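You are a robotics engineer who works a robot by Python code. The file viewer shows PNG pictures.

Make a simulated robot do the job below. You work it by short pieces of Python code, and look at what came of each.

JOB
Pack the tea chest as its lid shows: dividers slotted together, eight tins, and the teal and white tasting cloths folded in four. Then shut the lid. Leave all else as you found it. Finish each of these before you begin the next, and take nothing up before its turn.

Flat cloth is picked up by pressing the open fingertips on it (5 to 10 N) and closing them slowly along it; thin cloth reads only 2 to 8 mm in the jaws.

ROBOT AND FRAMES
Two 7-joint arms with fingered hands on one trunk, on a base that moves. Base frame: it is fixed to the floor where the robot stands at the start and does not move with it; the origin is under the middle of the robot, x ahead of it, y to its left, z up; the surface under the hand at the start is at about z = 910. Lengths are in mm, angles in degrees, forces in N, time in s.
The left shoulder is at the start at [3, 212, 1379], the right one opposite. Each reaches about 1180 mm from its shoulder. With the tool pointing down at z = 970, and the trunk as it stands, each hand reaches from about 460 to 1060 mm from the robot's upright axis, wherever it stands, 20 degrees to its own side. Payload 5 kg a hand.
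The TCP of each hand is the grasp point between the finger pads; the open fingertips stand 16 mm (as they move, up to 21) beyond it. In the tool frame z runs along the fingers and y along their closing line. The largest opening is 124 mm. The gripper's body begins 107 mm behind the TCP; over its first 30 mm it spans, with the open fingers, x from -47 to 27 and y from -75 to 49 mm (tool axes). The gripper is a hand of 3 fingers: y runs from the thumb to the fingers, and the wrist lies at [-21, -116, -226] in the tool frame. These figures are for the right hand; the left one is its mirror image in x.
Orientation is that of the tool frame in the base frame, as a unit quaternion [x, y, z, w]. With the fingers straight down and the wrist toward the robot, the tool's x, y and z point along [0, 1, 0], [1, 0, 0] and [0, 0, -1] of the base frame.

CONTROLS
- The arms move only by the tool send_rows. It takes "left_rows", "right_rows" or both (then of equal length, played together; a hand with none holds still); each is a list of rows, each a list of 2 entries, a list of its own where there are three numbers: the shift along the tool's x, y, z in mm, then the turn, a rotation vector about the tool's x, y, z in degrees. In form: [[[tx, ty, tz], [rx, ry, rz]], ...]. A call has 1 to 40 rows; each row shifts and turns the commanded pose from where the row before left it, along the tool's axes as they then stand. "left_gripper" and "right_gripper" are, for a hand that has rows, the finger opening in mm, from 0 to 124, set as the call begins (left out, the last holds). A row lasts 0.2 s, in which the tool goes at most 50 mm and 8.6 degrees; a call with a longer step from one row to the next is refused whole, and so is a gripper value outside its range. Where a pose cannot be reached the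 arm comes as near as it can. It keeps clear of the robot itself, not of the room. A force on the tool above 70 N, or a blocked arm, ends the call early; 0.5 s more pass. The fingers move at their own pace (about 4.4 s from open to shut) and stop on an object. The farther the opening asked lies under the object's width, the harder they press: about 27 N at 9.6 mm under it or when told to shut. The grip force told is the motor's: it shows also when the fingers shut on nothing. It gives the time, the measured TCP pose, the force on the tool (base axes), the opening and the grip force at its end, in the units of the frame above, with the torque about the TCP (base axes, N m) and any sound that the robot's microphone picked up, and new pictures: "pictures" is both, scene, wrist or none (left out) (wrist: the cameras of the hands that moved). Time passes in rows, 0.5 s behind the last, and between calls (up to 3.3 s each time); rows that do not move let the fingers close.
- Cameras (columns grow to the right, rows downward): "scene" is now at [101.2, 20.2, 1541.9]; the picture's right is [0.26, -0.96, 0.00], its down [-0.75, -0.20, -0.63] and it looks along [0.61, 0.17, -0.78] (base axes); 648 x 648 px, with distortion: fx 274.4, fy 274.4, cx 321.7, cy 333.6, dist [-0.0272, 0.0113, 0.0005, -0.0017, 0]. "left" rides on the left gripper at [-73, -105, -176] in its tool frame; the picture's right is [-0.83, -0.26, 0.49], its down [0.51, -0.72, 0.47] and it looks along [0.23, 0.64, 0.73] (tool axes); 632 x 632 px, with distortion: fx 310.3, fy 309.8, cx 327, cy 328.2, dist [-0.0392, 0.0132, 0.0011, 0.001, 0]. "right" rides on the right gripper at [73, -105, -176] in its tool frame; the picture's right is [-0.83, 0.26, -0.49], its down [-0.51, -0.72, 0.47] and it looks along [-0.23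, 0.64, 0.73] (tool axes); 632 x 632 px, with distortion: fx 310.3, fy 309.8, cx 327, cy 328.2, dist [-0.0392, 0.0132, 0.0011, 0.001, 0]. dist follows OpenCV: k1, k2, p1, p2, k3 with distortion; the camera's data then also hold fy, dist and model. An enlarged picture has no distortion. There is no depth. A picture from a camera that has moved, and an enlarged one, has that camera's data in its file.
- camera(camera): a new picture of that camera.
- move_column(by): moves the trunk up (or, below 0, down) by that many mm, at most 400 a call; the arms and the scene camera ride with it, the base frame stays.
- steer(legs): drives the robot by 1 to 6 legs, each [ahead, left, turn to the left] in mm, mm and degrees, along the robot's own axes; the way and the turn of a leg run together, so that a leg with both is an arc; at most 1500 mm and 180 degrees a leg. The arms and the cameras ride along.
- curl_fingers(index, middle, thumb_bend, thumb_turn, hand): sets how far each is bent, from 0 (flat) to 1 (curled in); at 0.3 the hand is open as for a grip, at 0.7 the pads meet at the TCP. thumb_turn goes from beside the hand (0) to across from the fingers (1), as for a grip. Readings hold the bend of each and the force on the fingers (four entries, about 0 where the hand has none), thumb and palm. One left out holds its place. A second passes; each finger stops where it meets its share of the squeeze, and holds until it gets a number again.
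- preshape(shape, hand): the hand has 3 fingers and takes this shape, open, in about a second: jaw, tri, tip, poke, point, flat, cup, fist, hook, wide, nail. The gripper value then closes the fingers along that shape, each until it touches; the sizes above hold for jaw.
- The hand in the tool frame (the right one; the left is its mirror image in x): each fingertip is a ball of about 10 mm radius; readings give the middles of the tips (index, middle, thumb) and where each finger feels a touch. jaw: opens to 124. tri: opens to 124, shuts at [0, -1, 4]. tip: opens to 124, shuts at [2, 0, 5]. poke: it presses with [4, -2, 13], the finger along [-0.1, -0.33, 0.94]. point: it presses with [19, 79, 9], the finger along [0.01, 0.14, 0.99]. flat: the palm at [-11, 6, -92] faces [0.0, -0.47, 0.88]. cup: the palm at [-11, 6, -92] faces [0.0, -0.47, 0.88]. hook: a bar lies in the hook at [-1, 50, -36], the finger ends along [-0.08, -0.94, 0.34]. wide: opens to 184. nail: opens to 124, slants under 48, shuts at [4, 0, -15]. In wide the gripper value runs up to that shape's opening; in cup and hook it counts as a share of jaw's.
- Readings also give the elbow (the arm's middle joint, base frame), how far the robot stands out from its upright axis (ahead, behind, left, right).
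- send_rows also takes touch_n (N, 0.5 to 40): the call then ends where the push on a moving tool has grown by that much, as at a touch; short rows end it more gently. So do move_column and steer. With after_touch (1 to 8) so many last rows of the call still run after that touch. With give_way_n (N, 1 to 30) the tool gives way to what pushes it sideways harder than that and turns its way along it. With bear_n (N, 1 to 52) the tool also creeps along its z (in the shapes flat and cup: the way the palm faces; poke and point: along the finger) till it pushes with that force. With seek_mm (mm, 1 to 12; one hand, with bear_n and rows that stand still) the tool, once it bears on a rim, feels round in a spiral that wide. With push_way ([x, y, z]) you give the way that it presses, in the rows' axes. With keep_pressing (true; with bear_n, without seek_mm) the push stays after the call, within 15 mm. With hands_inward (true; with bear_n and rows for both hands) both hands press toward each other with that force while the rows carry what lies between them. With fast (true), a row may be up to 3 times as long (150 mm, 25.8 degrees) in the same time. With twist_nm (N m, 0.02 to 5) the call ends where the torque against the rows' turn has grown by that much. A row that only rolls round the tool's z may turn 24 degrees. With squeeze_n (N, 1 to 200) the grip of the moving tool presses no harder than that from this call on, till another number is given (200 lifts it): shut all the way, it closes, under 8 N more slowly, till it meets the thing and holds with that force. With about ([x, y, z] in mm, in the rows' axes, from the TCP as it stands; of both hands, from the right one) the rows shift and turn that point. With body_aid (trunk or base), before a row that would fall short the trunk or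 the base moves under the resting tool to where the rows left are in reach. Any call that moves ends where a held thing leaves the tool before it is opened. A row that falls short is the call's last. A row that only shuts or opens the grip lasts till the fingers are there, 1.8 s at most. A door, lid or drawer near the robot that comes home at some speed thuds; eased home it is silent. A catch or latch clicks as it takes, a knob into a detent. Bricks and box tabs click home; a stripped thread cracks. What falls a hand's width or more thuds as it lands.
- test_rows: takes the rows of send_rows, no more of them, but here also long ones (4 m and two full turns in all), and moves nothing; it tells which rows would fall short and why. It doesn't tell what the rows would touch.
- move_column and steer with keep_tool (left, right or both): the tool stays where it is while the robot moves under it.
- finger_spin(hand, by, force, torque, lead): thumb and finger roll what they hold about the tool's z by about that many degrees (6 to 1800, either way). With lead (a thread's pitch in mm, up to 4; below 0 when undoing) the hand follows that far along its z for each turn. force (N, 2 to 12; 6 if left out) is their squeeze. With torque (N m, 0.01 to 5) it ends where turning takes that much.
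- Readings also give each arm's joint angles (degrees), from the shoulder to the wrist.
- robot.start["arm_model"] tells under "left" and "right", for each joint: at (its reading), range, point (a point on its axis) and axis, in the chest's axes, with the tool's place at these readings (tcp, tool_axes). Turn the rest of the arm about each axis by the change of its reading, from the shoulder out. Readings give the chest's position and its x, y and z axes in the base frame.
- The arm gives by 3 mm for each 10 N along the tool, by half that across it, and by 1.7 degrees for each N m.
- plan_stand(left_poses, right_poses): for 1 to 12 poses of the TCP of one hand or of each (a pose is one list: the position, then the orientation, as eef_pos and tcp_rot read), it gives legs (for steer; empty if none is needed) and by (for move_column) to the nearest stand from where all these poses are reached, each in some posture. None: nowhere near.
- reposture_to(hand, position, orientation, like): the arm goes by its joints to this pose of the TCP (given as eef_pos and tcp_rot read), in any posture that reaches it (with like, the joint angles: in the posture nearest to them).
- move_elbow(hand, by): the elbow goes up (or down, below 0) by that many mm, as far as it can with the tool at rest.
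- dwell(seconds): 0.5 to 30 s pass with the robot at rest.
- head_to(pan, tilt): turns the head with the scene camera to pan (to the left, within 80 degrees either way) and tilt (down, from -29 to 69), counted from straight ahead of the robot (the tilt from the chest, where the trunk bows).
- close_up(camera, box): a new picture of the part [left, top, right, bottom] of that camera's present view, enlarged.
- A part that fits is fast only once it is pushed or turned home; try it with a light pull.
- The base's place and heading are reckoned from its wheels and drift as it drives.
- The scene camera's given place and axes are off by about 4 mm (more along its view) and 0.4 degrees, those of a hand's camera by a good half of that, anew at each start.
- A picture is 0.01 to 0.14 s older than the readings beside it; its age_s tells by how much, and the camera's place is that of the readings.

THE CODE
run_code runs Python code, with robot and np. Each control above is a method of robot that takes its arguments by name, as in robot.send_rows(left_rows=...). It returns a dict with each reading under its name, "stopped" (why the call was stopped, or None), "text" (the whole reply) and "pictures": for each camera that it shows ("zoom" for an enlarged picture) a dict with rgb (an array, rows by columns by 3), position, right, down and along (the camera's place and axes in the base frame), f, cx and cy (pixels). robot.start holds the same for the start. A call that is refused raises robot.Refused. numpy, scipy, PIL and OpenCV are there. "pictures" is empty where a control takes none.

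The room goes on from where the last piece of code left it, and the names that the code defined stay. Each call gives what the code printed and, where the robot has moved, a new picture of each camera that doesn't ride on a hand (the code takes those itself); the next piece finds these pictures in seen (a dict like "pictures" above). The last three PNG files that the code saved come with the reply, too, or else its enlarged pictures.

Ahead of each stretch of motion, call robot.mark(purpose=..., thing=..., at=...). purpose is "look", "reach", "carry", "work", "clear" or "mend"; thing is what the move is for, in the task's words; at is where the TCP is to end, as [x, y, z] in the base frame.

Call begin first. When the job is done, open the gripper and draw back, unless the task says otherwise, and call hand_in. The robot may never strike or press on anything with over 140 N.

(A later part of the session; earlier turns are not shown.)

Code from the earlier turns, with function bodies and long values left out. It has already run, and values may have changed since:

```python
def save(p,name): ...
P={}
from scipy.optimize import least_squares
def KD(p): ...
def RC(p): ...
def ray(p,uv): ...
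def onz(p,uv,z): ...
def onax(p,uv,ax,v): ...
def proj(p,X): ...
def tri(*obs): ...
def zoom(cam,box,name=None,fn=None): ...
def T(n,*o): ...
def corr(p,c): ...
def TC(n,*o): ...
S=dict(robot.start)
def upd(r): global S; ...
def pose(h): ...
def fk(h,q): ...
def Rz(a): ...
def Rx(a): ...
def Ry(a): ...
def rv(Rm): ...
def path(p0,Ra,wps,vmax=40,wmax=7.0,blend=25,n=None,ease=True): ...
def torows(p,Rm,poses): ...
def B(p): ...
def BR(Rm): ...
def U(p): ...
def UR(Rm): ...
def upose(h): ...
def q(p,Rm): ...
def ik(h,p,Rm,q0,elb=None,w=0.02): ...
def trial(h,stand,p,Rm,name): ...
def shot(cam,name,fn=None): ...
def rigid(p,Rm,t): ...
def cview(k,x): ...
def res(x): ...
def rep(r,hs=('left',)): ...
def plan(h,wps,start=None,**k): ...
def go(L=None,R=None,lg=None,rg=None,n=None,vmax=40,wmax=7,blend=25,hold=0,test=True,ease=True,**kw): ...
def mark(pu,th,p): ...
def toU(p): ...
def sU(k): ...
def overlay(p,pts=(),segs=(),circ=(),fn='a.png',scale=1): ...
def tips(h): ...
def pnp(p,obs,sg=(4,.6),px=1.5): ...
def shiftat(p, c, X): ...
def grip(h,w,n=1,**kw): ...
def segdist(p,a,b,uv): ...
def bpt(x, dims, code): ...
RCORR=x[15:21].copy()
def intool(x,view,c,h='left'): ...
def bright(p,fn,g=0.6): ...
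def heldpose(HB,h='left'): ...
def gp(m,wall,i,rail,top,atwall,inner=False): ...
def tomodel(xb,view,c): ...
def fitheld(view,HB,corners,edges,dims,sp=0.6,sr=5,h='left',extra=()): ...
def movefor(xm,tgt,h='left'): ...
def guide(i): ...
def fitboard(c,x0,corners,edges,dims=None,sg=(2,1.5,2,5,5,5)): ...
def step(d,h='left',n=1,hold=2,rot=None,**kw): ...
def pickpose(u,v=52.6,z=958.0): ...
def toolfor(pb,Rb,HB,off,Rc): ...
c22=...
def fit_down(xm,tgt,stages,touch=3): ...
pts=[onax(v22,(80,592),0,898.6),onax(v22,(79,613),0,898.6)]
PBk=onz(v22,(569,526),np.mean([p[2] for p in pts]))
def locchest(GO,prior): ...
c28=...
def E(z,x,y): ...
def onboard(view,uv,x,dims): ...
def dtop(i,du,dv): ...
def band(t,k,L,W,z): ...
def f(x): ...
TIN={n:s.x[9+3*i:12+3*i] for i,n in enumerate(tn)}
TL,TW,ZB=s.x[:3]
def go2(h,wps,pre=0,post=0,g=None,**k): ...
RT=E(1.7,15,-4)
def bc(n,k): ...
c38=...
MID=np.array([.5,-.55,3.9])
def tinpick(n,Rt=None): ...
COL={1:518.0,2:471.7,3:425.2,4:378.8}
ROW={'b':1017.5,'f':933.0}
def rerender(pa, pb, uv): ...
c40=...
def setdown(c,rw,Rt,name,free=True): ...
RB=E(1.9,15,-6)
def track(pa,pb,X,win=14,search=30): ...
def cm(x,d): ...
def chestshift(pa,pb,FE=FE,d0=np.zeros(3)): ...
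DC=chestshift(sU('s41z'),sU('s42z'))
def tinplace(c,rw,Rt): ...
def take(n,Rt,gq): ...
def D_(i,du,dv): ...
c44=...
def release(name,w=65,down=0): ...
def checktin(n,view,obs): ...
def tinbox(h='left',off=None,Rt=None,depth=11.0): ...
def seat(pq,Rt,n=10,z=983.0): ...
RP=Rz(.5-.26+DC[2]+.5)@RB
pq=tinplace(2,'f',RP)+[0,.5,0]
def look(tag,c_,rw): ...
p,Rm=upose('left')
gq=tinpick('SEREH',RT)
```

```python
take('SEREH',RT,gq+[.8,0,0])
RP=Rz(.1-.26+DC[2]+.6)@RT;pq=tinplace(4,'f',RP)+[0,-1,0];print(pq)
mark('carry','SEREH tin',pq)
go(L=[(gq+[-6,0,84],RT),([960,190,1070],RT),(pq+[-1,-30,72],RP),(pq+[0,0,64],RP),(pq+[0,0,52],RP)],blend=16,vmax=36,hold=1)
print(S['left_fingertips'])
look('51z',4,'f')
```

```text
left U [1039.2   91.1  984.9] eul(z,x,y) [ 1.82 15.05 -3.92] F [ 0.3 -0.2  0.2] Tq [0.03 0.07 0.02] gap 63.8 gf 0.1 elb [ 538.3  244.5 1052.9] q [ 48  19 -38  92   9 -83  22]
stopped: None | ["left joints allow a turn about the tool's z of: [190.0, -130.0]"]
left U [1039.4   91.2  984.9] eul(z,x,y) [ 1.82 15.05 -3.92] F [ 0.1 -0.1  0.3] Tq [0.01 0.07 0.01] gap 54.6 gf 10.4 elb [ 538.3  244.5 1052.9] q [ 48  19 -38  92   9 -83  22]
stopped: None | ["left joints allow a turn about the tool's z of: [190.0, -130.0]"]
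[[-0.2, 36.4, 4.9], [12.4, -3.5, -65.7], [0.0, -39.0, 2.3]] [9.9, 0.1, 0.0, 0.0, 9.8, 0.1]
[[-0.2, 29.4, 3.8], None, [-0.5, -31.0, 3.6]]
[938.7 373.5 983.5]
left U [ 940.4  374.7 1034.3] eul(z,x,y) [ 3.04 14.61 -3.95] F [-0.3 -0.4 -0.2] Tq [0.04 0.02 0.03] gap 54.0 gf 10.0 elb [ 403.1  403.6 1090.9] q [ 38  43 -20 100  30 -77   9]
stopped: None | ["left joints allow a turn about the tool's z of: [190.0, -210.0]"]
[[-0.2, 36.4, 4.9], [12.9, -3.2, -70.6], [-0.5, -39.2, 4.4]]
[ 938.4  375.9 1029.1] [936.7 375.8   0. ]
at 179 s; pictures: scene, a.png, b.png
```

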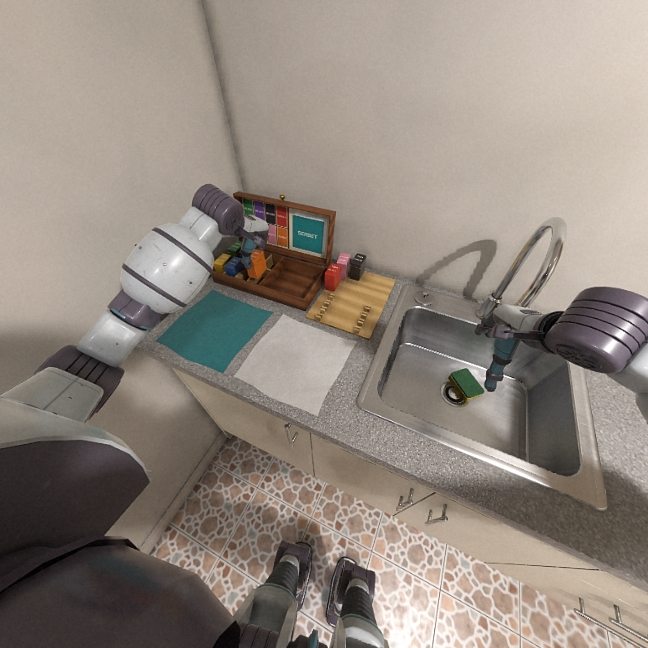

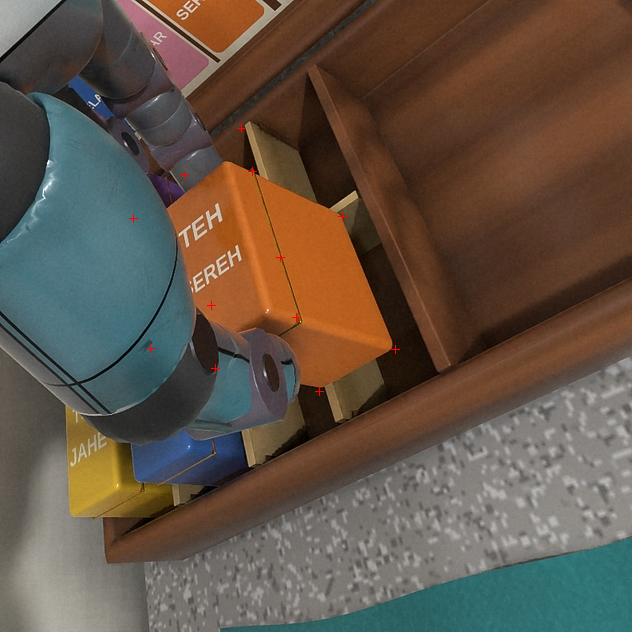

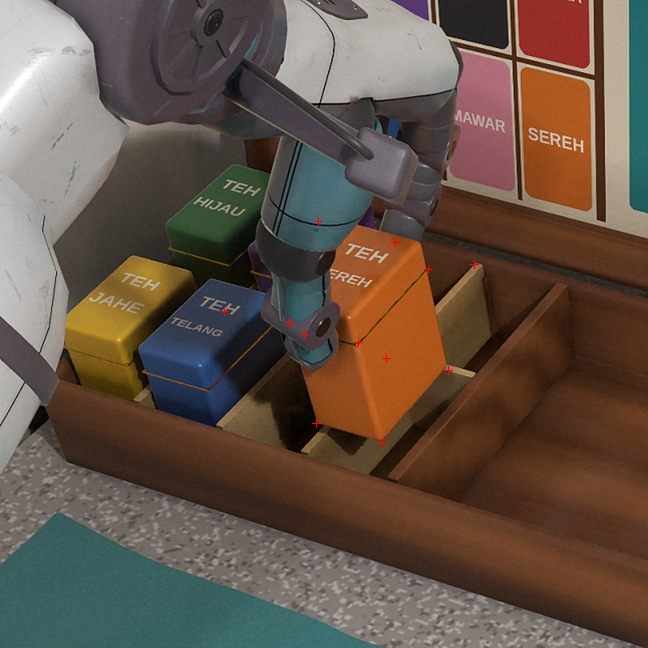

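```python
seat(pq+[-.5,0,0],RP,z=982.2)
release('SEREH',64);print(S['left_finger forces'])
RS=E(91.5,-12,-2)
p,Rm=upose('left');OFFS=np.array([-3.0,1.5,-4.0]);m=RS@np.array([-.3,-.6,4.2])
gq=np.array([TIN['ROSELA'][0]-OFFS[0]-m[0],TIN['ROSELA'][1]-OFFS[1]-m[1],987.0]);print(gq)
mark('reach','ROSELA tin',gq)
go2('left',[(p+[0,0,48],Rm),([975,250,1045],E(48,0,-3)),(gq+[-15,10,48],RS),(gq+[0,0,26],RS)],blend=18,post=1)
grip('left',46)
zoom('left',[200,240,480,520],'l52z');zoom('right',[0,0,220,220],'r52z','b.png')
overlay(corr(toU(P['l52z']),c22),[bc(n,k) for n in('HITAM','MAWAR','ROSELA') for k in('FL','FR','BR','BL')],fn='a.png');print(S['left_fingertips'])
```

```text
left U [938.1 373.4 982.1] eul(z,x,y) [ 3.03 15.04 -3.75] F [ 0.1 -0.1  0.1] Tq [0.   0.02 0.01] gap 54.0 gf 10.0 elb [ 389.5  394.6 1073.8] q [ 35  42 -20  98  27 -72   9]
stopped: None | ["left joints allow a turn about the tool's z of: [190.0, -210.0]"]
[9.8, 0.0, 0.0, 0.0, 9.8, 0.0]
left U [938.  373.4 982.2] eul(z,x,y) [ 3.03 15.04 -3.75] F [-0.  -0.2  0.1] Tq [0.01 0.02 0.02] gap 64.9 gf 0.1 elb [ 389.5  394.6 1073.8] q [ 35  42 -20  98  27 -72   9]
stopped: None | ["left joints allow a turn about the tool's z of: [190.0, -210.0]"]
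[[-0.1, 41.8, 5.0], [12.7, -3.8, -60.3], [0.3, -42.1, 3.0]] [0.0, 0.0, 0.0, 0.1, 0.0, 0.1]
[0.0, 0.0, 0.0, 0.1, 0.0, 0.1]
[1037.5  148.5  987. ]
left U [1038.1  148.8 1013. ] eul(z,x,y) [ 91.8  -12.33  -2.11] F [ 0.7 -0.2  0.7] Tq [-0.02  0.14  0.05] gap 64.9 gf 0.0 elb [ 581.2  122.3 1046.9] q [  48    3  -23   80  -25 -113   92]
stopped: None | ["left joints allow a turn about the tool's z of: [290.0, -50.0]"]
left U [1038.2  148.8 1012.8] eul(z,x,y) [ 91.7  -12.32  -2.  ] F [ 0.5 -0.3  0.8] Tq [-0.04  0.14  0.05] gap 45.5 gf 0.0 elb [ 580.2  122.4 1046.9] q [  48    3  -23   80  -25 -113   92]
stopped: None | ["left joints allow a turn about the tool's z of: [290.0, -50.0]"]
[[-0.8, 30.8, 4.7], [13.6, -3.6, -57.2], [-0.1, -33.3, 3.4]] [0.0, 0.1, 0.1, 0.0, 0.0, 0.0]
[[-0.8, 30.8, 4.7], [13.6, -3.6, -57.2], [-0.1, -33.3, 3.4]]
at 189 s; pictures: scene, b.png, a.png
```

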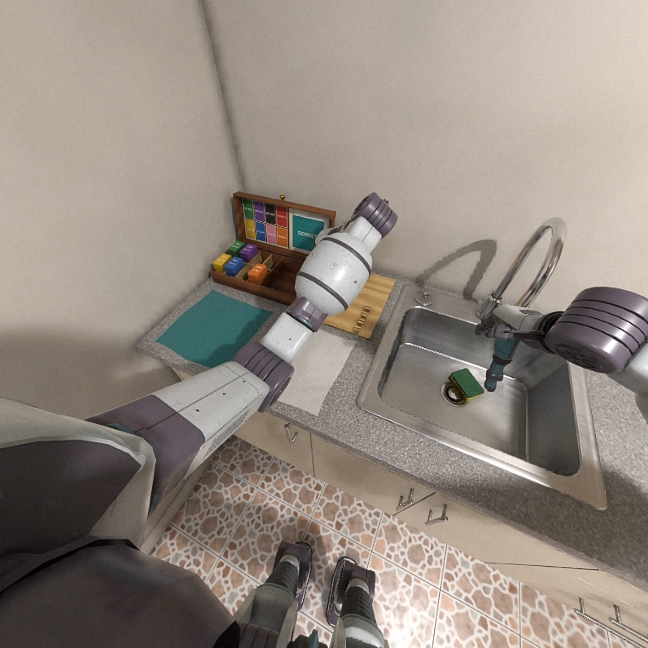

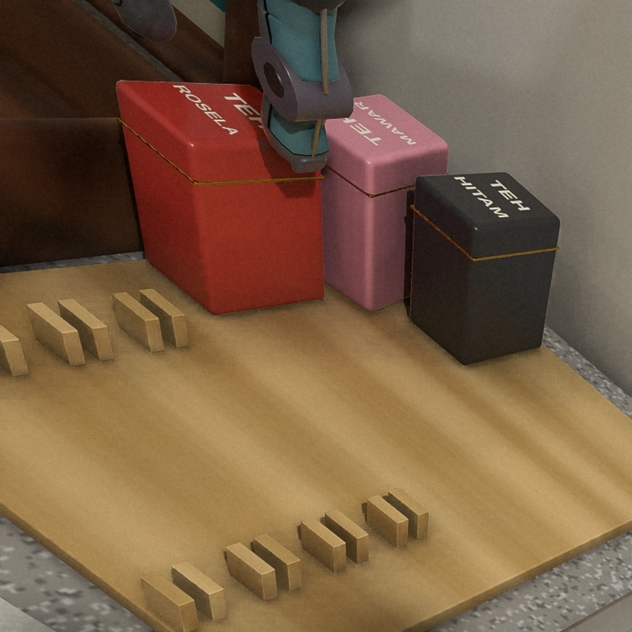

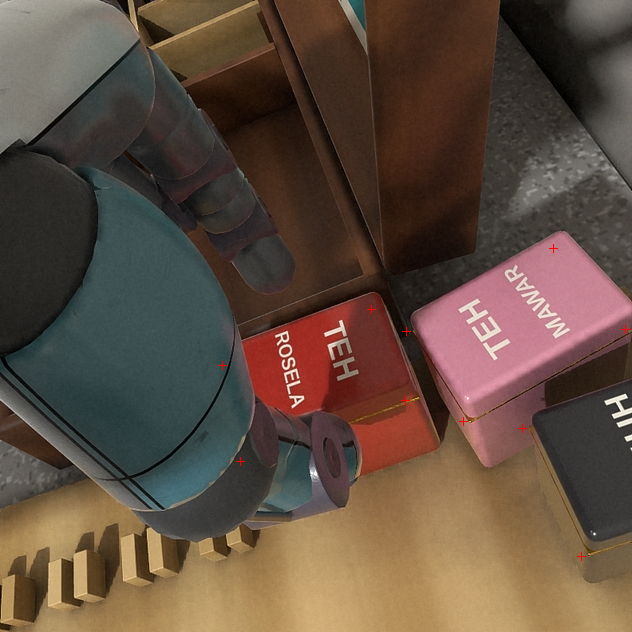

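```python
v=toU(P['l52z'])
def pnp2(p,obs,prior,sg=(2,.35),px=1.5):
    def f(c):return np.r_[(c[:3]-prior[:3])/sg[0],(c[3:]-prior[3:])/sg[1],np.concatenate([(proj(corr(p,c),n)[0]-uv)/px for n,uv in obs])]
    s=least_squares(f,prior,loss='soft_l1');return s.x,np.sqrt(np.mean(s.fun[6:]**2))*px
c52,e=pnp2(v,[(bc('ROSELA','BR'),(418,399)),(bc('MAWAR','FR'),(470,421)),(bc('HITAM','FL'),(530,428)),(bc('HITAM','FR'),(587,556))],c22)
OFFS=shiftat(v,c52,gq);print(np.array2string(c52,precision=2),e,OFFS)
MS=np.array([-.4,-1.2,4.1]);m=RS@MS
gq=np.array([TIN['ROSELA'][0]-OFFS[0]-m[0],TIN['ROSELA'][1]-OFFS[1]-m[1],983.5-OFFS[2]]);print(gq)
go(L=[(gq+[0,0,14],RS),(gq,RS)],n=5,blend=4,touch_n=5)
assert abs(upose('left')[0][2]-gq[2])<2.5
r=grip('left',0,squeeze_n=10);print(r.get('left_touch'));assert 29<S['left_finger_gap']<37
zoom('left',[220,270,520,570],'l53z');GS=upose('left')
OFFQ=shiftat(toU(P['l28b']),c28,np.array([1020,378,985]));print(OFFQ)
RP=Rz(-.4-.26+DC[2])@RS;m=RP@MS;x=cm([1018.0,COL[4],0],DC)
pq=np.array([x[0]-OFFQ[0]-m[0],x[1]-OFFQ[1]-m[1],gq[2]+OFFS[2]-3-OFFQ[2]]);print(pq)
mark('carry','ROSELA tin',pq)
go(L=[(gq+[-4,0,60],RS),([1015,250,1052],RP),(pq+[-2,-15,66],RP),(pq+[-1,0,52],RP)],blend=12,vmax=32,hold=1)
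print(S['left_fingertips'])
bright(zoom('left',[220,270,520,570],'l54z'),'a.png',.7);bright(P['l53z'],'b.png',.7)
```

```text
[-3.72  2.21 -4.37 -0.56  0.01  0.69] 1.929907954814499 [-5.  -0.3 -5.4]
[1039.5  151.   988.9]
left U [1039.8  150.8  989.5] eul(z,x,y) [ 91.47 -11.84  -1.96] F [0.3 0.2 0.6] Tq [-0.09  0.1   0.01] gap 46.2 gf 0.0 elb [ 574.8  120.4 1041.1] q [  47    3  -23   79  -25 -110   93]
stopped: None | ["left joints allow a turn about the tool's z of: [290.0, -110.0]"]
left U [1039.8  150.6  989.4] eul(z,x,y) [ 91.48 -11.94  -1.83] F [0.3 0.1 0.7] Tq [-0.14  0.09 -0.01] gap 31.0 gf 9.9 elb [ 574.8  120.4 1041.1] q [  47    2  -23   79  -25 -111   93]
stopped: None | ["left joints allow a turn about the tool's z of: [290.0, -110.0]"]
[[-2.1, 24.2, 4.3], [12.7, -4.9, -64.2], [-0.3, -27.1, 4.0]] [9.0, 0.1, 0.0, 0.1, 9.3, 0.0]
[[-1.4, 17.3, 5.0], None, [-1.1, -19.1, 3.7]]
[-2.5  0.3 -6.2]
[1022.9  378.2  986.7]
left U [1021.8  378.1 1039.5] eul(z,x,y) [ 91.9  -11.67  -2.4 ] F [ 0.2 -0.2  0. ] Tq [-0.03  0.08  0.02] gap 30.7 gf 9.6 elb [ 557.3  238.1 1067. ] q [  50   16  -12   79  -18 -104   80]
stopped: None | ["left joints allow a turn about the tool's z of: [250.0, -110.0]"]
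[[-2.1, 24.2, 4.3], [12.3, -2.2, -71.2], [-0.3, -27.1, 4.0]]
at 195 s; pictures: scene, a.png, b.png
```

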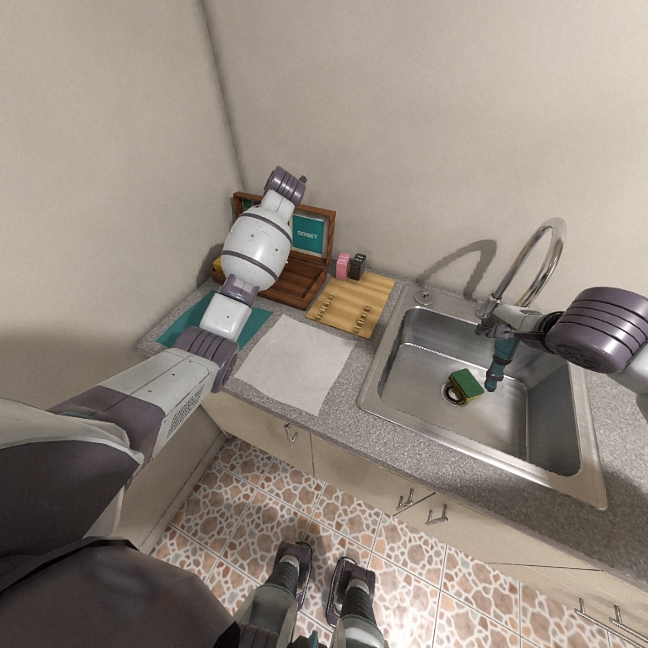

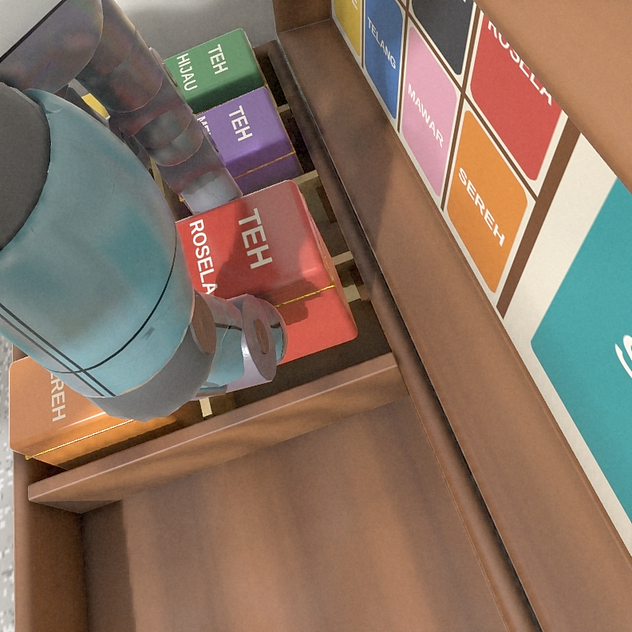

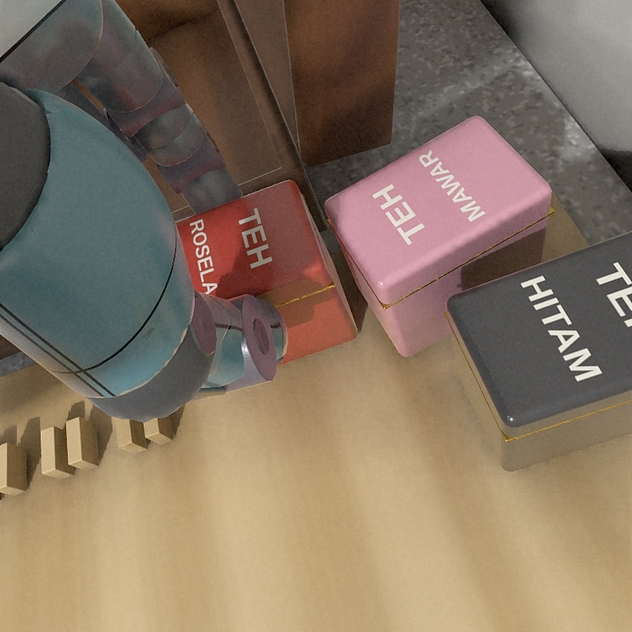

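```python
v=toU(P['l54z'])
c54,e=pnp2(v,[(cm(pts[0],DC),(28,486)),(cm(pts[1],DC),(28,500)),(cm(PBk,DC),(392,353)),(D_(3,78.4,1.85),(349,251)),(D_(2,78.4,1.85),(315,171)),(cm([976.3,359.6,958.8],DC),(203,416)),(cm([980,359.6,958.8],DC),(212,413))],c28)
p,Rm=upose('left');sh=shiftat(v,c54,p);print(np.array2string(c54,precision=2),e,sh)
# tin in the hand, from the grip picture
v53=toU(P['l53z']);c53,e=pnp2(v53,[(bc('MAWAR','FR'),(386,306)),(bc('MAWAR','BR'),(554,212)),(bc('HITAM','FR'),(504,441)),(bc('ROSELA','BR'),(334,286))],c52);print(c53,e)
ct=GS[1].T@(np.r_[TIN['ROSELA'][:2],980]-shiftat(v53,c53,GS[0])-GS[0]);now=p+Rm@ct+sh
print('tin',now,'want',x,'yaw',TIN['ROSELA'][2]+91.9-91.48+c54[5]-c53[5],'want',DC[2]-.26)
pq[:2]=p[:2]+x[:2]-now[:2];print(pq)
go(L=[(pq+[0,0,44],RP),(pq+[0,0,-.5],RP)],n=10,blend=4,touch_n=7);print(S['left_finger forces'])
bright(zoom('left',[220,270,520,570],'l55z'),'a.png',.7)
```

```text
[-2.84  3.28 -6.07 -0.66 -0.08  0.32] 0.6587973532437457 [-3.2  0.9 -7.4]
[-3.7  2.  -4.3 -0.6  0.1  1. ] 2.109639420321658
tin [1020.4  378.8 1028. ] want [1021.6  377.5    0. ] yaw 0.15467087874880914 want 0.9248763288505832
[1023.   376.9  986.7]
left U [1023.6  377.3  987. ] eul(z,x,y) [ 91.83 -11.85  -1.92] F [0.1 0.1 1.1] Tq [-0.07  0.08  0.  ] gap 31.6 gf 10.1 elb [ 544.4  228.1 1050. ] q [  47   15  -12   77  -19 -100   83]
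stopped: None | ["left joints allow a turn about the tool's z of: [230.0, -100.0]"]
[10.0, 0.0, 0.0, 0.0, 9.9, 0.1]
at 198 s; pictures: scene, a.png
```

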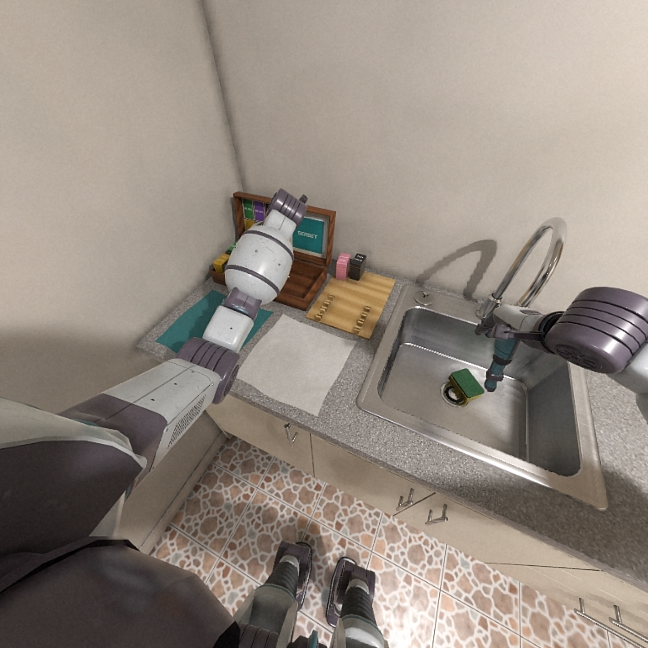

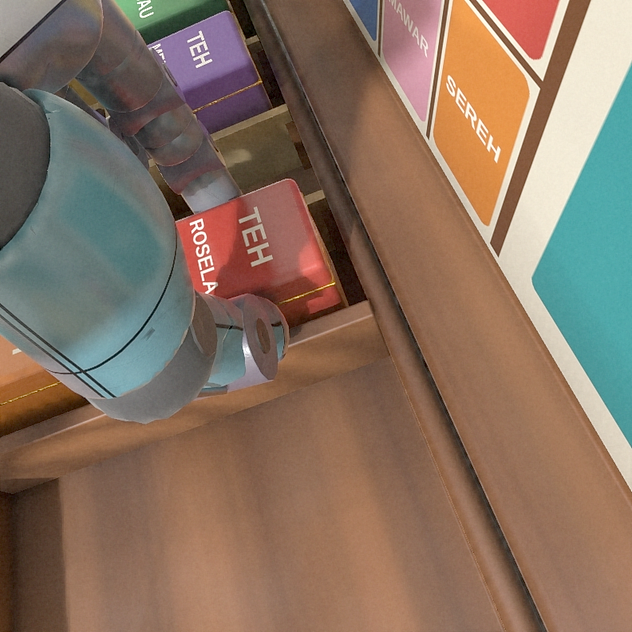

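```python
release('ROSELA',46)
p,Rm=upose('left');gq=tinpick('HITAM',RB)+[0,0,.4];print(gq)
mark('reach','HITAM tin',gq)
go2('left',[(p+[-3,0,48],Rm),([985,260,1045],E(50,0,-4)),([1000,95,1045],RB),(gq+[-25,-3,52],RB),(gq+[-3,0,26],RB)],g=66,blend=18,post=1)
zoom('left',[200,240,480,520],'l56z');bright(zoom('scene',[205,218,295,308],'s56z'),'b.png',.8)
overlay(corr(toU(P['l56z']),c38),[bc(n,k) for n in('HITAM','MAWAR') for k in('FL','FR','BR')],fn='a.png');print(S['left_fingertips'])
```

```text
left U [1022.9  377.3  985.9] eul(z,x,y) [ 91.83 -11.85  -1.92] F [ 0.3 -0.2  0.7] Tq [-0.03  0.1   0.04] gap 45.3 gf 0.1 elb [ 543.4  228.2 1048.8] q [  47   15  -12   77  -19 -100   83]
stopped: None | ["left joints allow a turn about the tool's z of: [230.0, -100.0]"]
[[-0.2, 33.3, 4.7], [14.0, -5.2, -58.0], [-0.7, -33.3, 4.0]] [0.0, 0.0, 0.0, 0.1, 0.0, 0.0]
[1127.1   91.3  986.2]
left U [1125.3   91.2 1013.1] eul(z,x,y) [ 2.17 14.88 -6.49] F [-0.2 -0.4  0.2] Tq [0.06 0.01 0.02] gap 64.5 gf 0.0 elb [ 592.9  208.7 1090.1] q [ 55  14 -37  78   9 -76  19]
stopped: None | ["left joints allow a turn about the tool's z of: [100.0, -110.0]"]
[[0.3, 41.6, 5.1], [12.9, -3.8, -56.3], [-0.1, -43.8, 3.7]]
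at 204 s; pictures: scene, b.png, a.png
```

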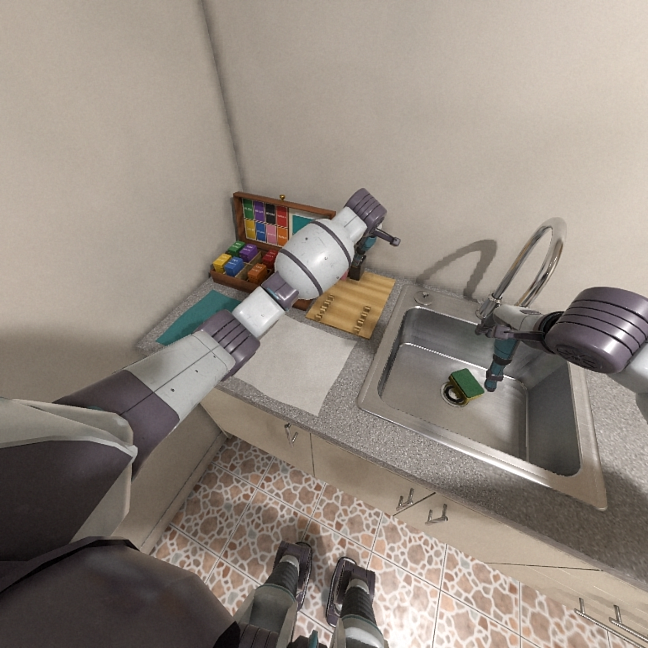

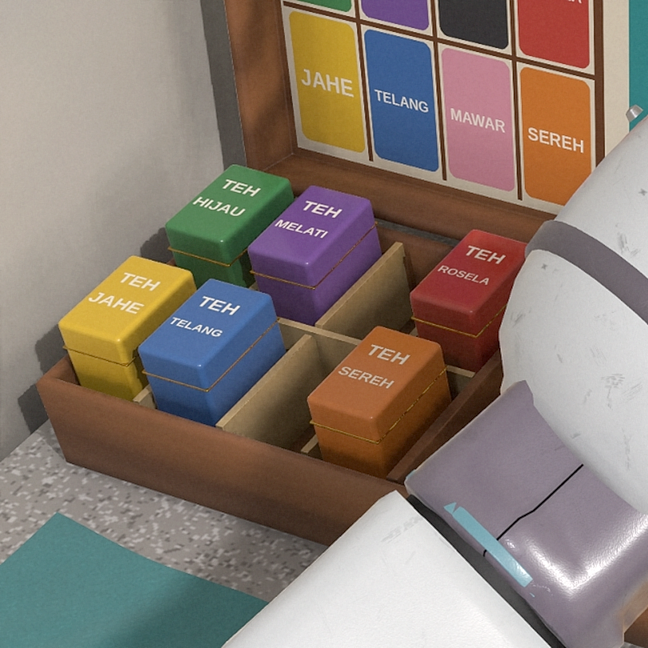

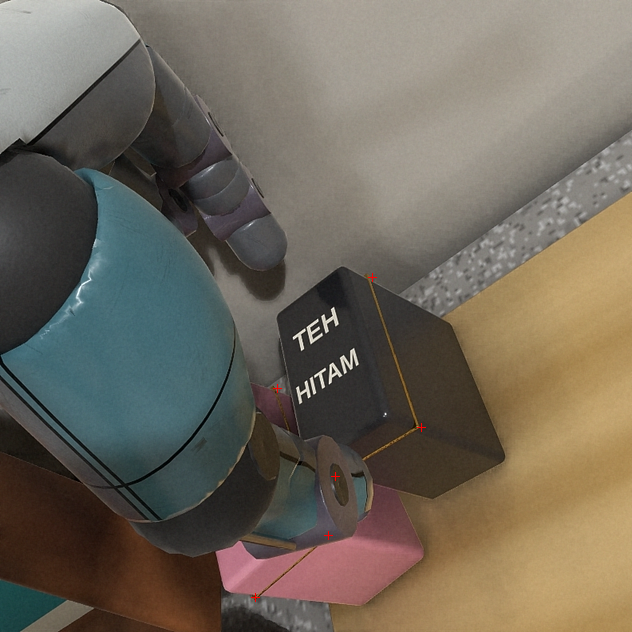

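```python
take('HITAM',RB,gq+[.5,.5,0])
RP=Rz(.5-.26+DC[2]+.5)@RB;pq=tinplace(3,'b',RP)+[.5,-.3,0];print(pq)
mark('carry','HITAM tin',pq)
go(L=[(gq+[-5,-3,84],RB),([1000,95,1074],RB),([980,270,1074],RP),(pq+[-12,-25,88],RP),(pq+[-1,0,82],RP),(pq+[-1,0,54],RP)],blend=14,vmax=36,hold=1)
print(S['left_fingertips'])
look('57z',3,'b')
```

```text
left U [1127.8   91.8  986.8] eul(z,x,y) [ 2.02 15.18 -5.93] F [-0.2 -0.4  0.1] Tq [0.04 0.01 0.03] gap 64.5 gf 0.0 elb [ 590.   203.8 1083.9] q [ 54  13 -38  76   8 -74  19]
stopped: None | ["left joints allow a turn about the tool's z of: [100.0, -110.0]"]
left U [1127.8   91.9  986.6] eul(z,x,y) [ 2.01 15.1  -5.84] F [-0.6 -0.4  0.3] Tq [0.05 0.03 0.03] gap 53.9 gf 9.8 elb [ 590.   203.8 1083.9] q [ 54  13 -38  76   8 -74  19]
stopped: None | ["left joints allow a turn about the tool's z of: [100.0, -110.0]"]
[[-0.5, 37.4, 5.4], [10.9, -5.0, -64.2], [-0.5, -38.6, 3.8]] [9.7, 0.0, 0.0, 0.0, 9.9, 0.0]
[[-0.6, 30.2, 5.3], None, [0.0, -29.9, 3.7]]
[1022.6  422.3  983.5]
left U [1021.7  423.2 1036.6] eul(z,x,y) [ 3.91 15.03 -5.93] F [-0.  -0.1 -0.3] Tq [0.01 0.05 0.01] gap 54.1 gf 9.9 elb [ 465.7  382.7 1107.9] q [ 47  38 -21  84  29 -70   2]
stopped: None | ["left joints allow a turn about the tool's z of: [110.0, -170.0]"]
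[[-0.1, 34.7, 5.2], [12.0, -3.3, -71.7], [-0.5, -38.6, 3.8]]
[1019.8  424.5 1031.4] [1020.2  423.9    0. ]
at 212 s; pictures: scene, a.png, b.png
```

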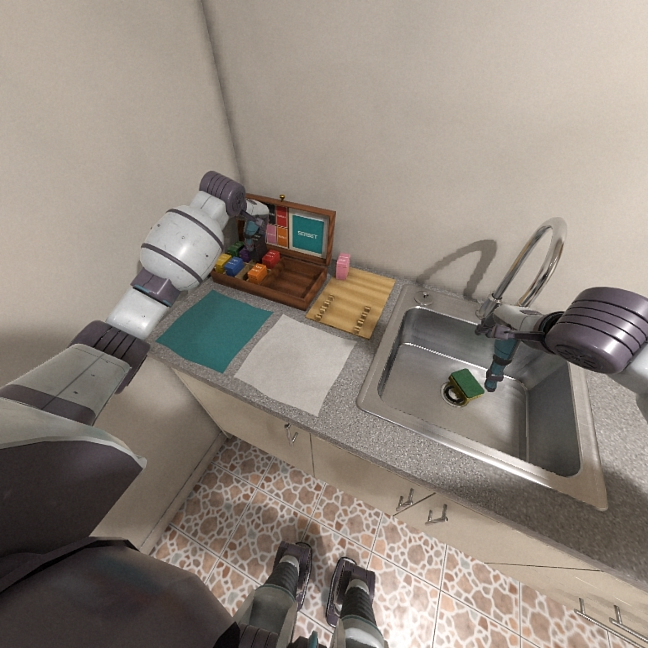

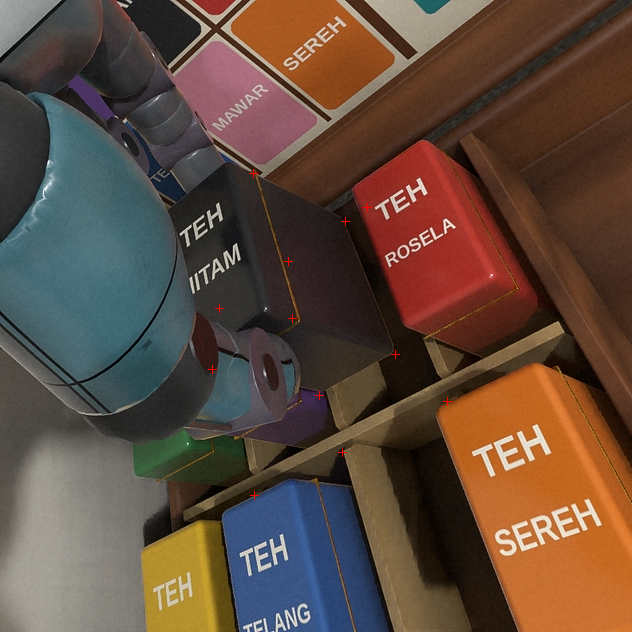

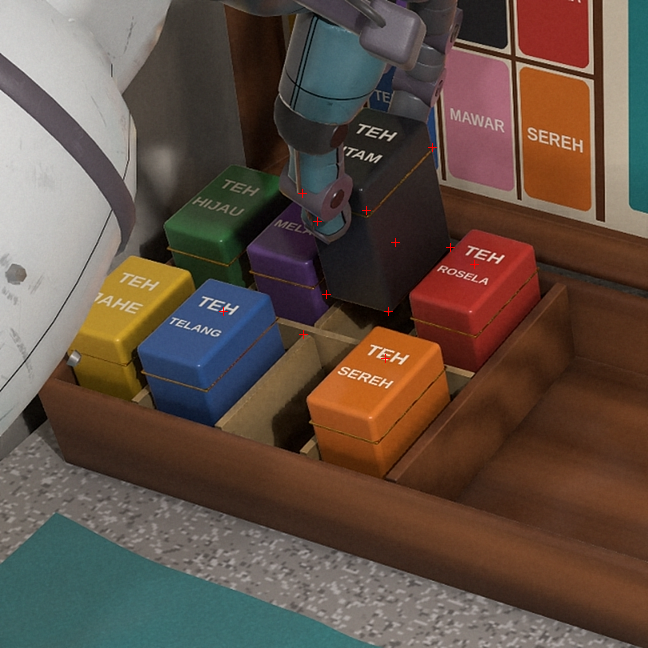

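```python
seat(pq,RP,z=983.2)
release('HITAM',64);print(S['left_finger forces'])
RM_=Rz(TIN['MAWAR'][2]+.3)@RT
p,Rm=upose('left');gq=tinpick('MAWAR',RM_)+[.5,.3,.3];print(gq)
mark('reach','MAWAR tin',gq)
go2('left',[(p+[-3,0,48],Rm),([980,300,1042],RT),([990,135,1042],RM_),(gq+[-25,-8,46],RM_),(gq+[-1,0,26],RM_)],blend=16,post=1)
zoom('left',[200,240,480,520],'l58z');bright(zoom('scene',[205,218,295,308],'s58z'),'b.png',.8)
overlay(corr(toU(P['l58z']),c38),[bc(n,k) for n in('MAWAR',) for k in('FL','FR','BR')],fn='a.png');print(S['left_fingertips'])
```

```text
left U [1022.7  422.2  983.9] eul(z,x,y) [ 3.84 15.01 -6.08] F [-0.  -0.1 -0.2] Tq [-0.01  0.07  0.  ] gap 54.3 gf 10.4 elb [ 455.7  373.1 1090. ] q [ 44  37 -22  82  27 -65   2]
stopped: None | ["left joints allow a turn about the tool's z of: [110.0, -160.0]"]
[9.9, 0.0, 0.0, 0.1, 9.9, 0.0]
left U [1022.7  422.   983.7] eul(z,x,y) [ 3.82 14.94 -5.98] F [-0.1 -0.1  0.3] Tq [0.01 0.03 0.01] gap 64.0 gf 0.2 elb [ 455.7  373.1 1090. ] q [ 44  37 -22  82  27 -65   2]
stopped: None | ["left joints allow a turn about the tool's z of: [110.0, -160.0]"]
[[0.3, 41.5, 4.9], [12.5, -4.3, -62.8], [0.1, -43.3, 4.0]] [0.0, 0.1, 0.1, 0.0, 0.0, 0.0]
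[0.0, 0.1, 0.1, 0.0, 0.0, 0.0]
[1109.2  140.2  986.1]
left U [1107.4  139.9 1012.5] eul(z,x,y) [11.82 15.05 -3.97] F [-0.3 -0.2  0.2] Tq [ 0.03 -0.02  0.  ] gap 63.9 gf 0.1 elb [ 588.9  220.3 1092.1] q [ 55  15 -36  78   6 -82  25]
stopped: None | ["left joints allow a turn about the tool's z of: [110.0, -100.0]"]
[[0.3, 41.5, 4.9], [12.6, -4.5, -57.3], [0.1, -43.3, 4.0]]
at 219 s; pictures: scene, b.png, a.png
```

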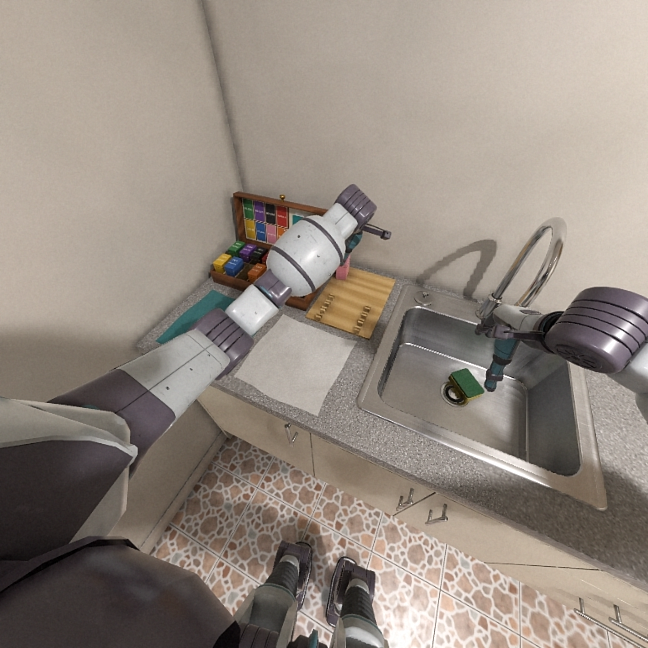

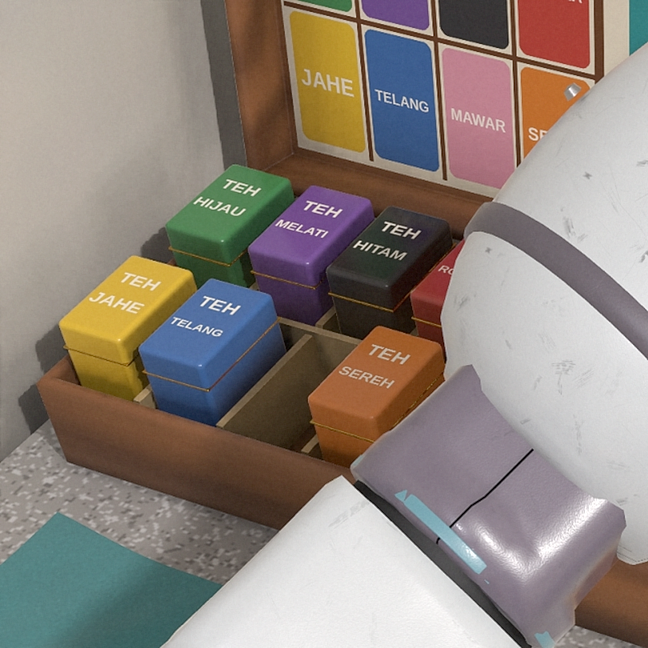

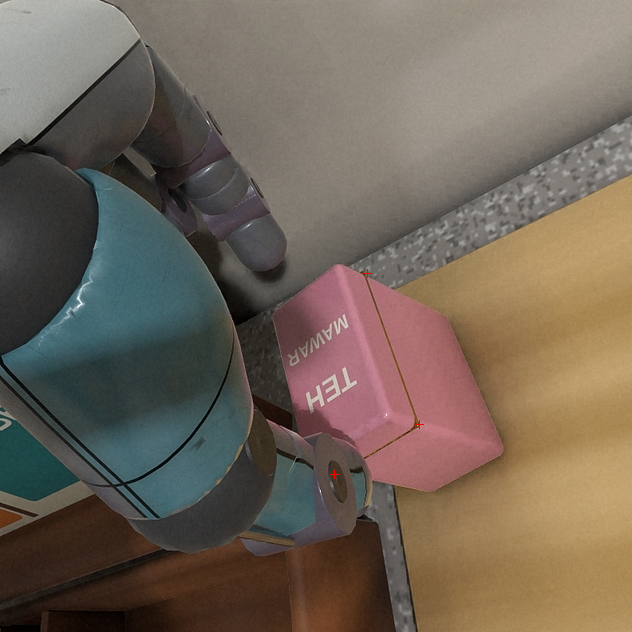

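```python
take('MAWAR',RM_,gq+[.3,0,0])
R1=Rz(-112)@RM_;q1=np.array([1036,90,gq[2]])
mark('carry','MAWAR tin',q1)
go(L=[(gq+[-4,-6,22],RM_),([1050,100,1012],Rz(-20)@RM_),([1036,90,1010],Rz(-70)@RM_),(q1+[0,0,16],R1)],blend=10,vmax=30,wmax=7.5)
go(L=[(q1+[0,0,-3],R1)],n=4,touch_n=3)
print(S['left_finger forces'])
zoom('left',[200,240,480,520],'l59z','a.png');zoom('right',[0,0,220,220],'r59z','b.png')
```

```text
left U [1109.8  140.2  985.8] eul(z,x,y) [11.83 14.96 -4.03] F [-0.6 -0.5  0.2] Tq [ 0.07 -0.04  0.02] gap 63.9 gf 0.1 elb [ 584.1  216.3 1084.1] q [ 54  15 -36  76   5 -80  25]
stopped: None | ["left joints allow a turn about the tool's z of: [110.0, -100.0]"]
left U [1109.9  140.1  986.2] eul(z,x,y) [11.83 14.96 -4.03] F [-0.6 -0.6  0.3] Tq [ 0.07 -0.01  0.02] gap 53.6 gf 10.1 elb [ 584.1  216.3 1084.1] q [ 54  15 -36  76   5 -80  25]
stopped: None | ["left joints allow a turn about the tool's z of: [110.0, -100.0]"]
[[-0.3, 37.0, 5.5], [12.6, -5.4, -65.3], [-0.7, -38.6, 4.0]] [9.2, 0.1, 0.0, 0.1, 9.2, 0.1]
[[-0.6, 29.7, 5.5], None, [-0.5, -30.5, 4.1]]
left U [1035.6   89.7 1002. ] eul(z,x,y) [-99.89  15.18  -4.14] F [ 0.3 -0.5  0.1] Tq [ 0.15  0.07 -0.03] gap 53.7 gf 10.2 elb [ 590.4  288.2 1145. ] q [ 61  24 -39  65  86 -87 -90]
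stopped: None | ["left joints allow a turn about the tool's z of: [100.0, -230.0]"]
left U [1036.4   89.3  983.4] eul(z,x,y) [-99.89  15.18  -4.14] F [ 0.7 -0.1  1.2] Tq [ 0.09  0.1  -0.05] gap 53.8 gf 10.0 elb [ 587.6  284.7 1139.1] q [ 60  23 -39  64  86 -86 -92]
stopped: None | ["left joints allow a turn about the tool's z of: [100.0, -230.0]"]
[9.5, 0.0, 0.0, 0.0, 9.3, 0.0]
at 228 s; pictures: scene, a.png, b.png
```

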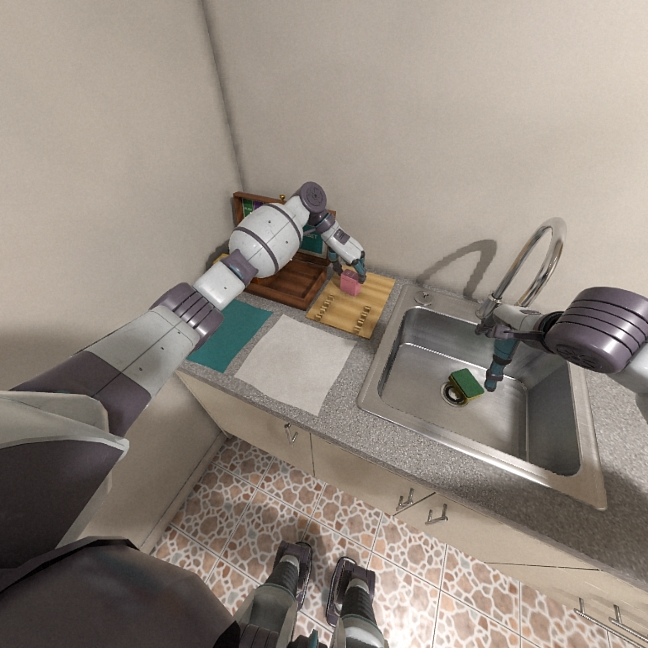

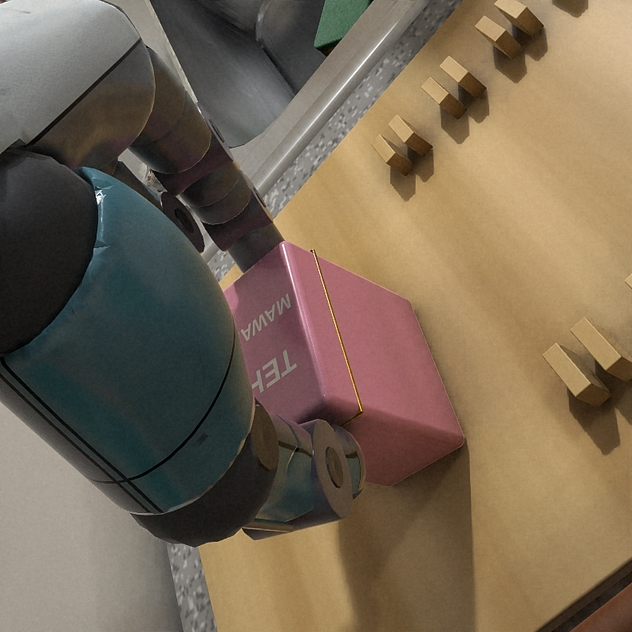

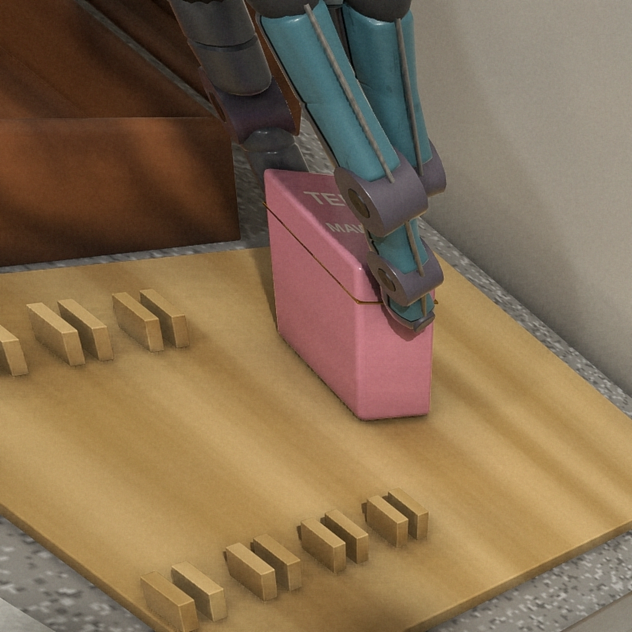

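```python
release('MAWAR',68)
p,Rm=upose('left');R2=E(80,-5,-2)
mark('reach','MAWAR tin',[1038,90,988])
go2('left',[(p+[0,0,36],Rm),([1032,88,1026],E(-40,8,-3)),([1030,88,1026],E(25,0,-2)),([1037,90,1020],R2)],blend=10,wmax=8,post=1)
zoom('left',[200,240,480,520],'l60z','a.png');zoom('right',[0,0,220,220],'r60z','b.png');print(S['left_fingertips'])
```

```text
left U [1036.1   89.5  983.3] eul(z,x,y) [-99.77  15.17  -4.16] F [0.5 0.2 1. ] Tq [ 0.07  0.1  -0.04] gap 68.8 gf 0.1 elb [ 587.6  284.7 1139.1] q [ 60  23 -39  64  86 -86 -92]
stopped: None | ["left joints allow a turn about the tool's z of: [100.0, -230.0]"]
[[-0.1, 44.0, 4.4], [12.4, -4.8, -58.5], [-0.1, -44.6, 3.9]] [0.0, 0.0, 0.0, 0.0, 0.0, 0.1]
left U [1036.5   90.1 1019.3] eul(z,x,y) [79.7  -4.92 -2.2 ] F [ 0.3 -0.1  0.2] Tq [0.   0.06 0.03] gap 68.6 gf 0.1 elb [ 594.6  118.2 1061.1] q [  51    2  -29   80  -20 -115   84]
stopped: None | ["left joints allow a turn about the tool's z of: [270.0, -40.0]"]
[[-0.1, 44.0, 4.4], [12.2, -3.8, -56.9], [-0.1, -44.6, 3.9]]
at 235 s; pictures: scene, a.png, b.png
```

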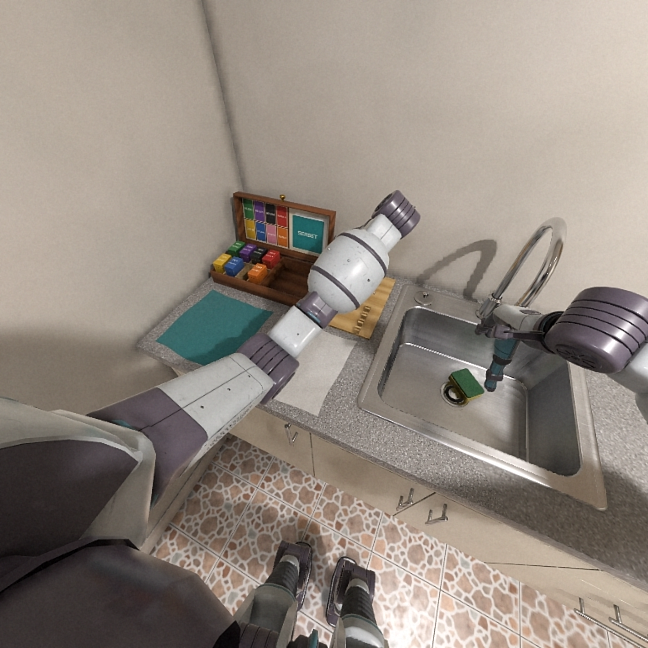

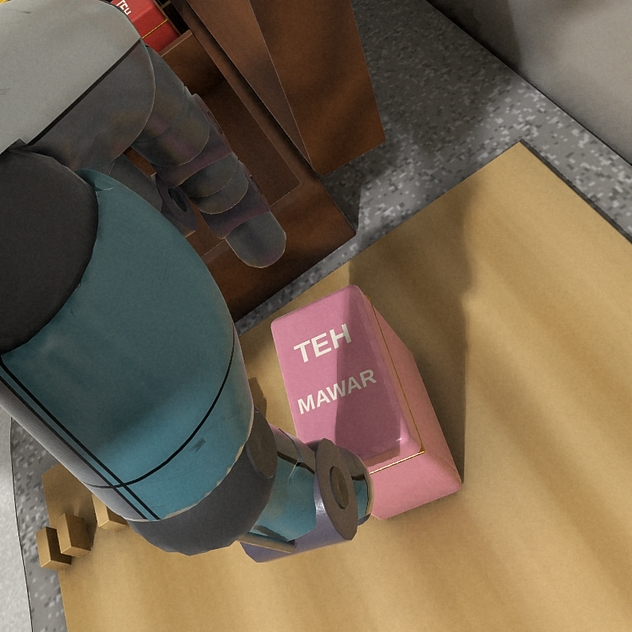

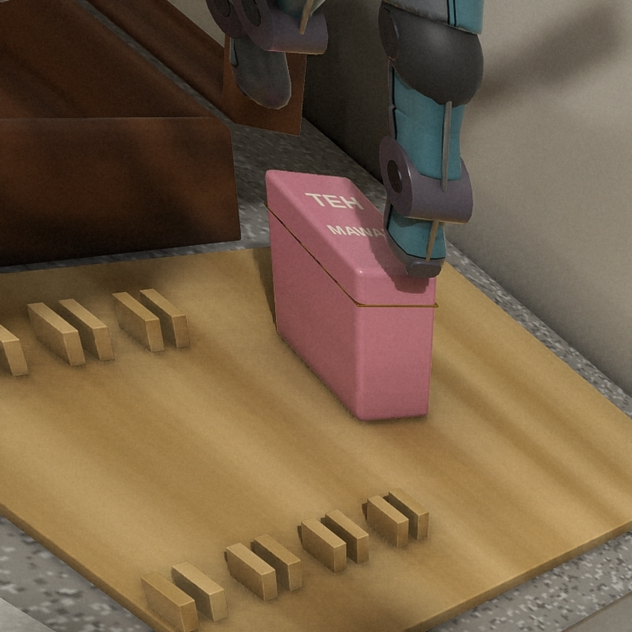

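```python
v=corr(toU(P['l60z']),c53);rr=corr(toU(P['r60z']),RCORR)
a=onz(v,(425,451),ZB);b=onz(v,(367,298),ZB);a2=onz(rr,(437,305),ZB);d2=onz(rr,(359,306),ZB);print(a,b,a2,d2,onz(rr,(265,206),ZB))
yaw=np.degrees(np.arctan2(*(b-a)[1::-1]));print(yaw,np.linalg.norm(b-a))
yaw=(yaw+78.5)/2;cen=(a+b)/2+Rz(yaw)@[0,TW/2,0];print(cen)
OF=shiftat(toU(P['l60z']),c53,np.array([1037,90,988]));R2=E(yaw+.4-1.0,-5,-2);m=R2@MID
gq=np.array([cen[0]-OF[0]-m[0],cen[1]-OF[1]-m[1],983.3-OF[2]]);print(OF,gq)
```

```text
[1048.    53.4  976. ] [1058.6  111.   976. ] [1048.1   55.8  976. ] [1012.9   61.9  976. ] [1023.8  118.8  976. ]
79.57026899820428 58.643285814232506
[1035.8   85.6  976. ]
[-6.2 -0.9 -5.4] [1042.2   86.8  988.7]
at 235 s; pictures: none, as the robot has not moved
```

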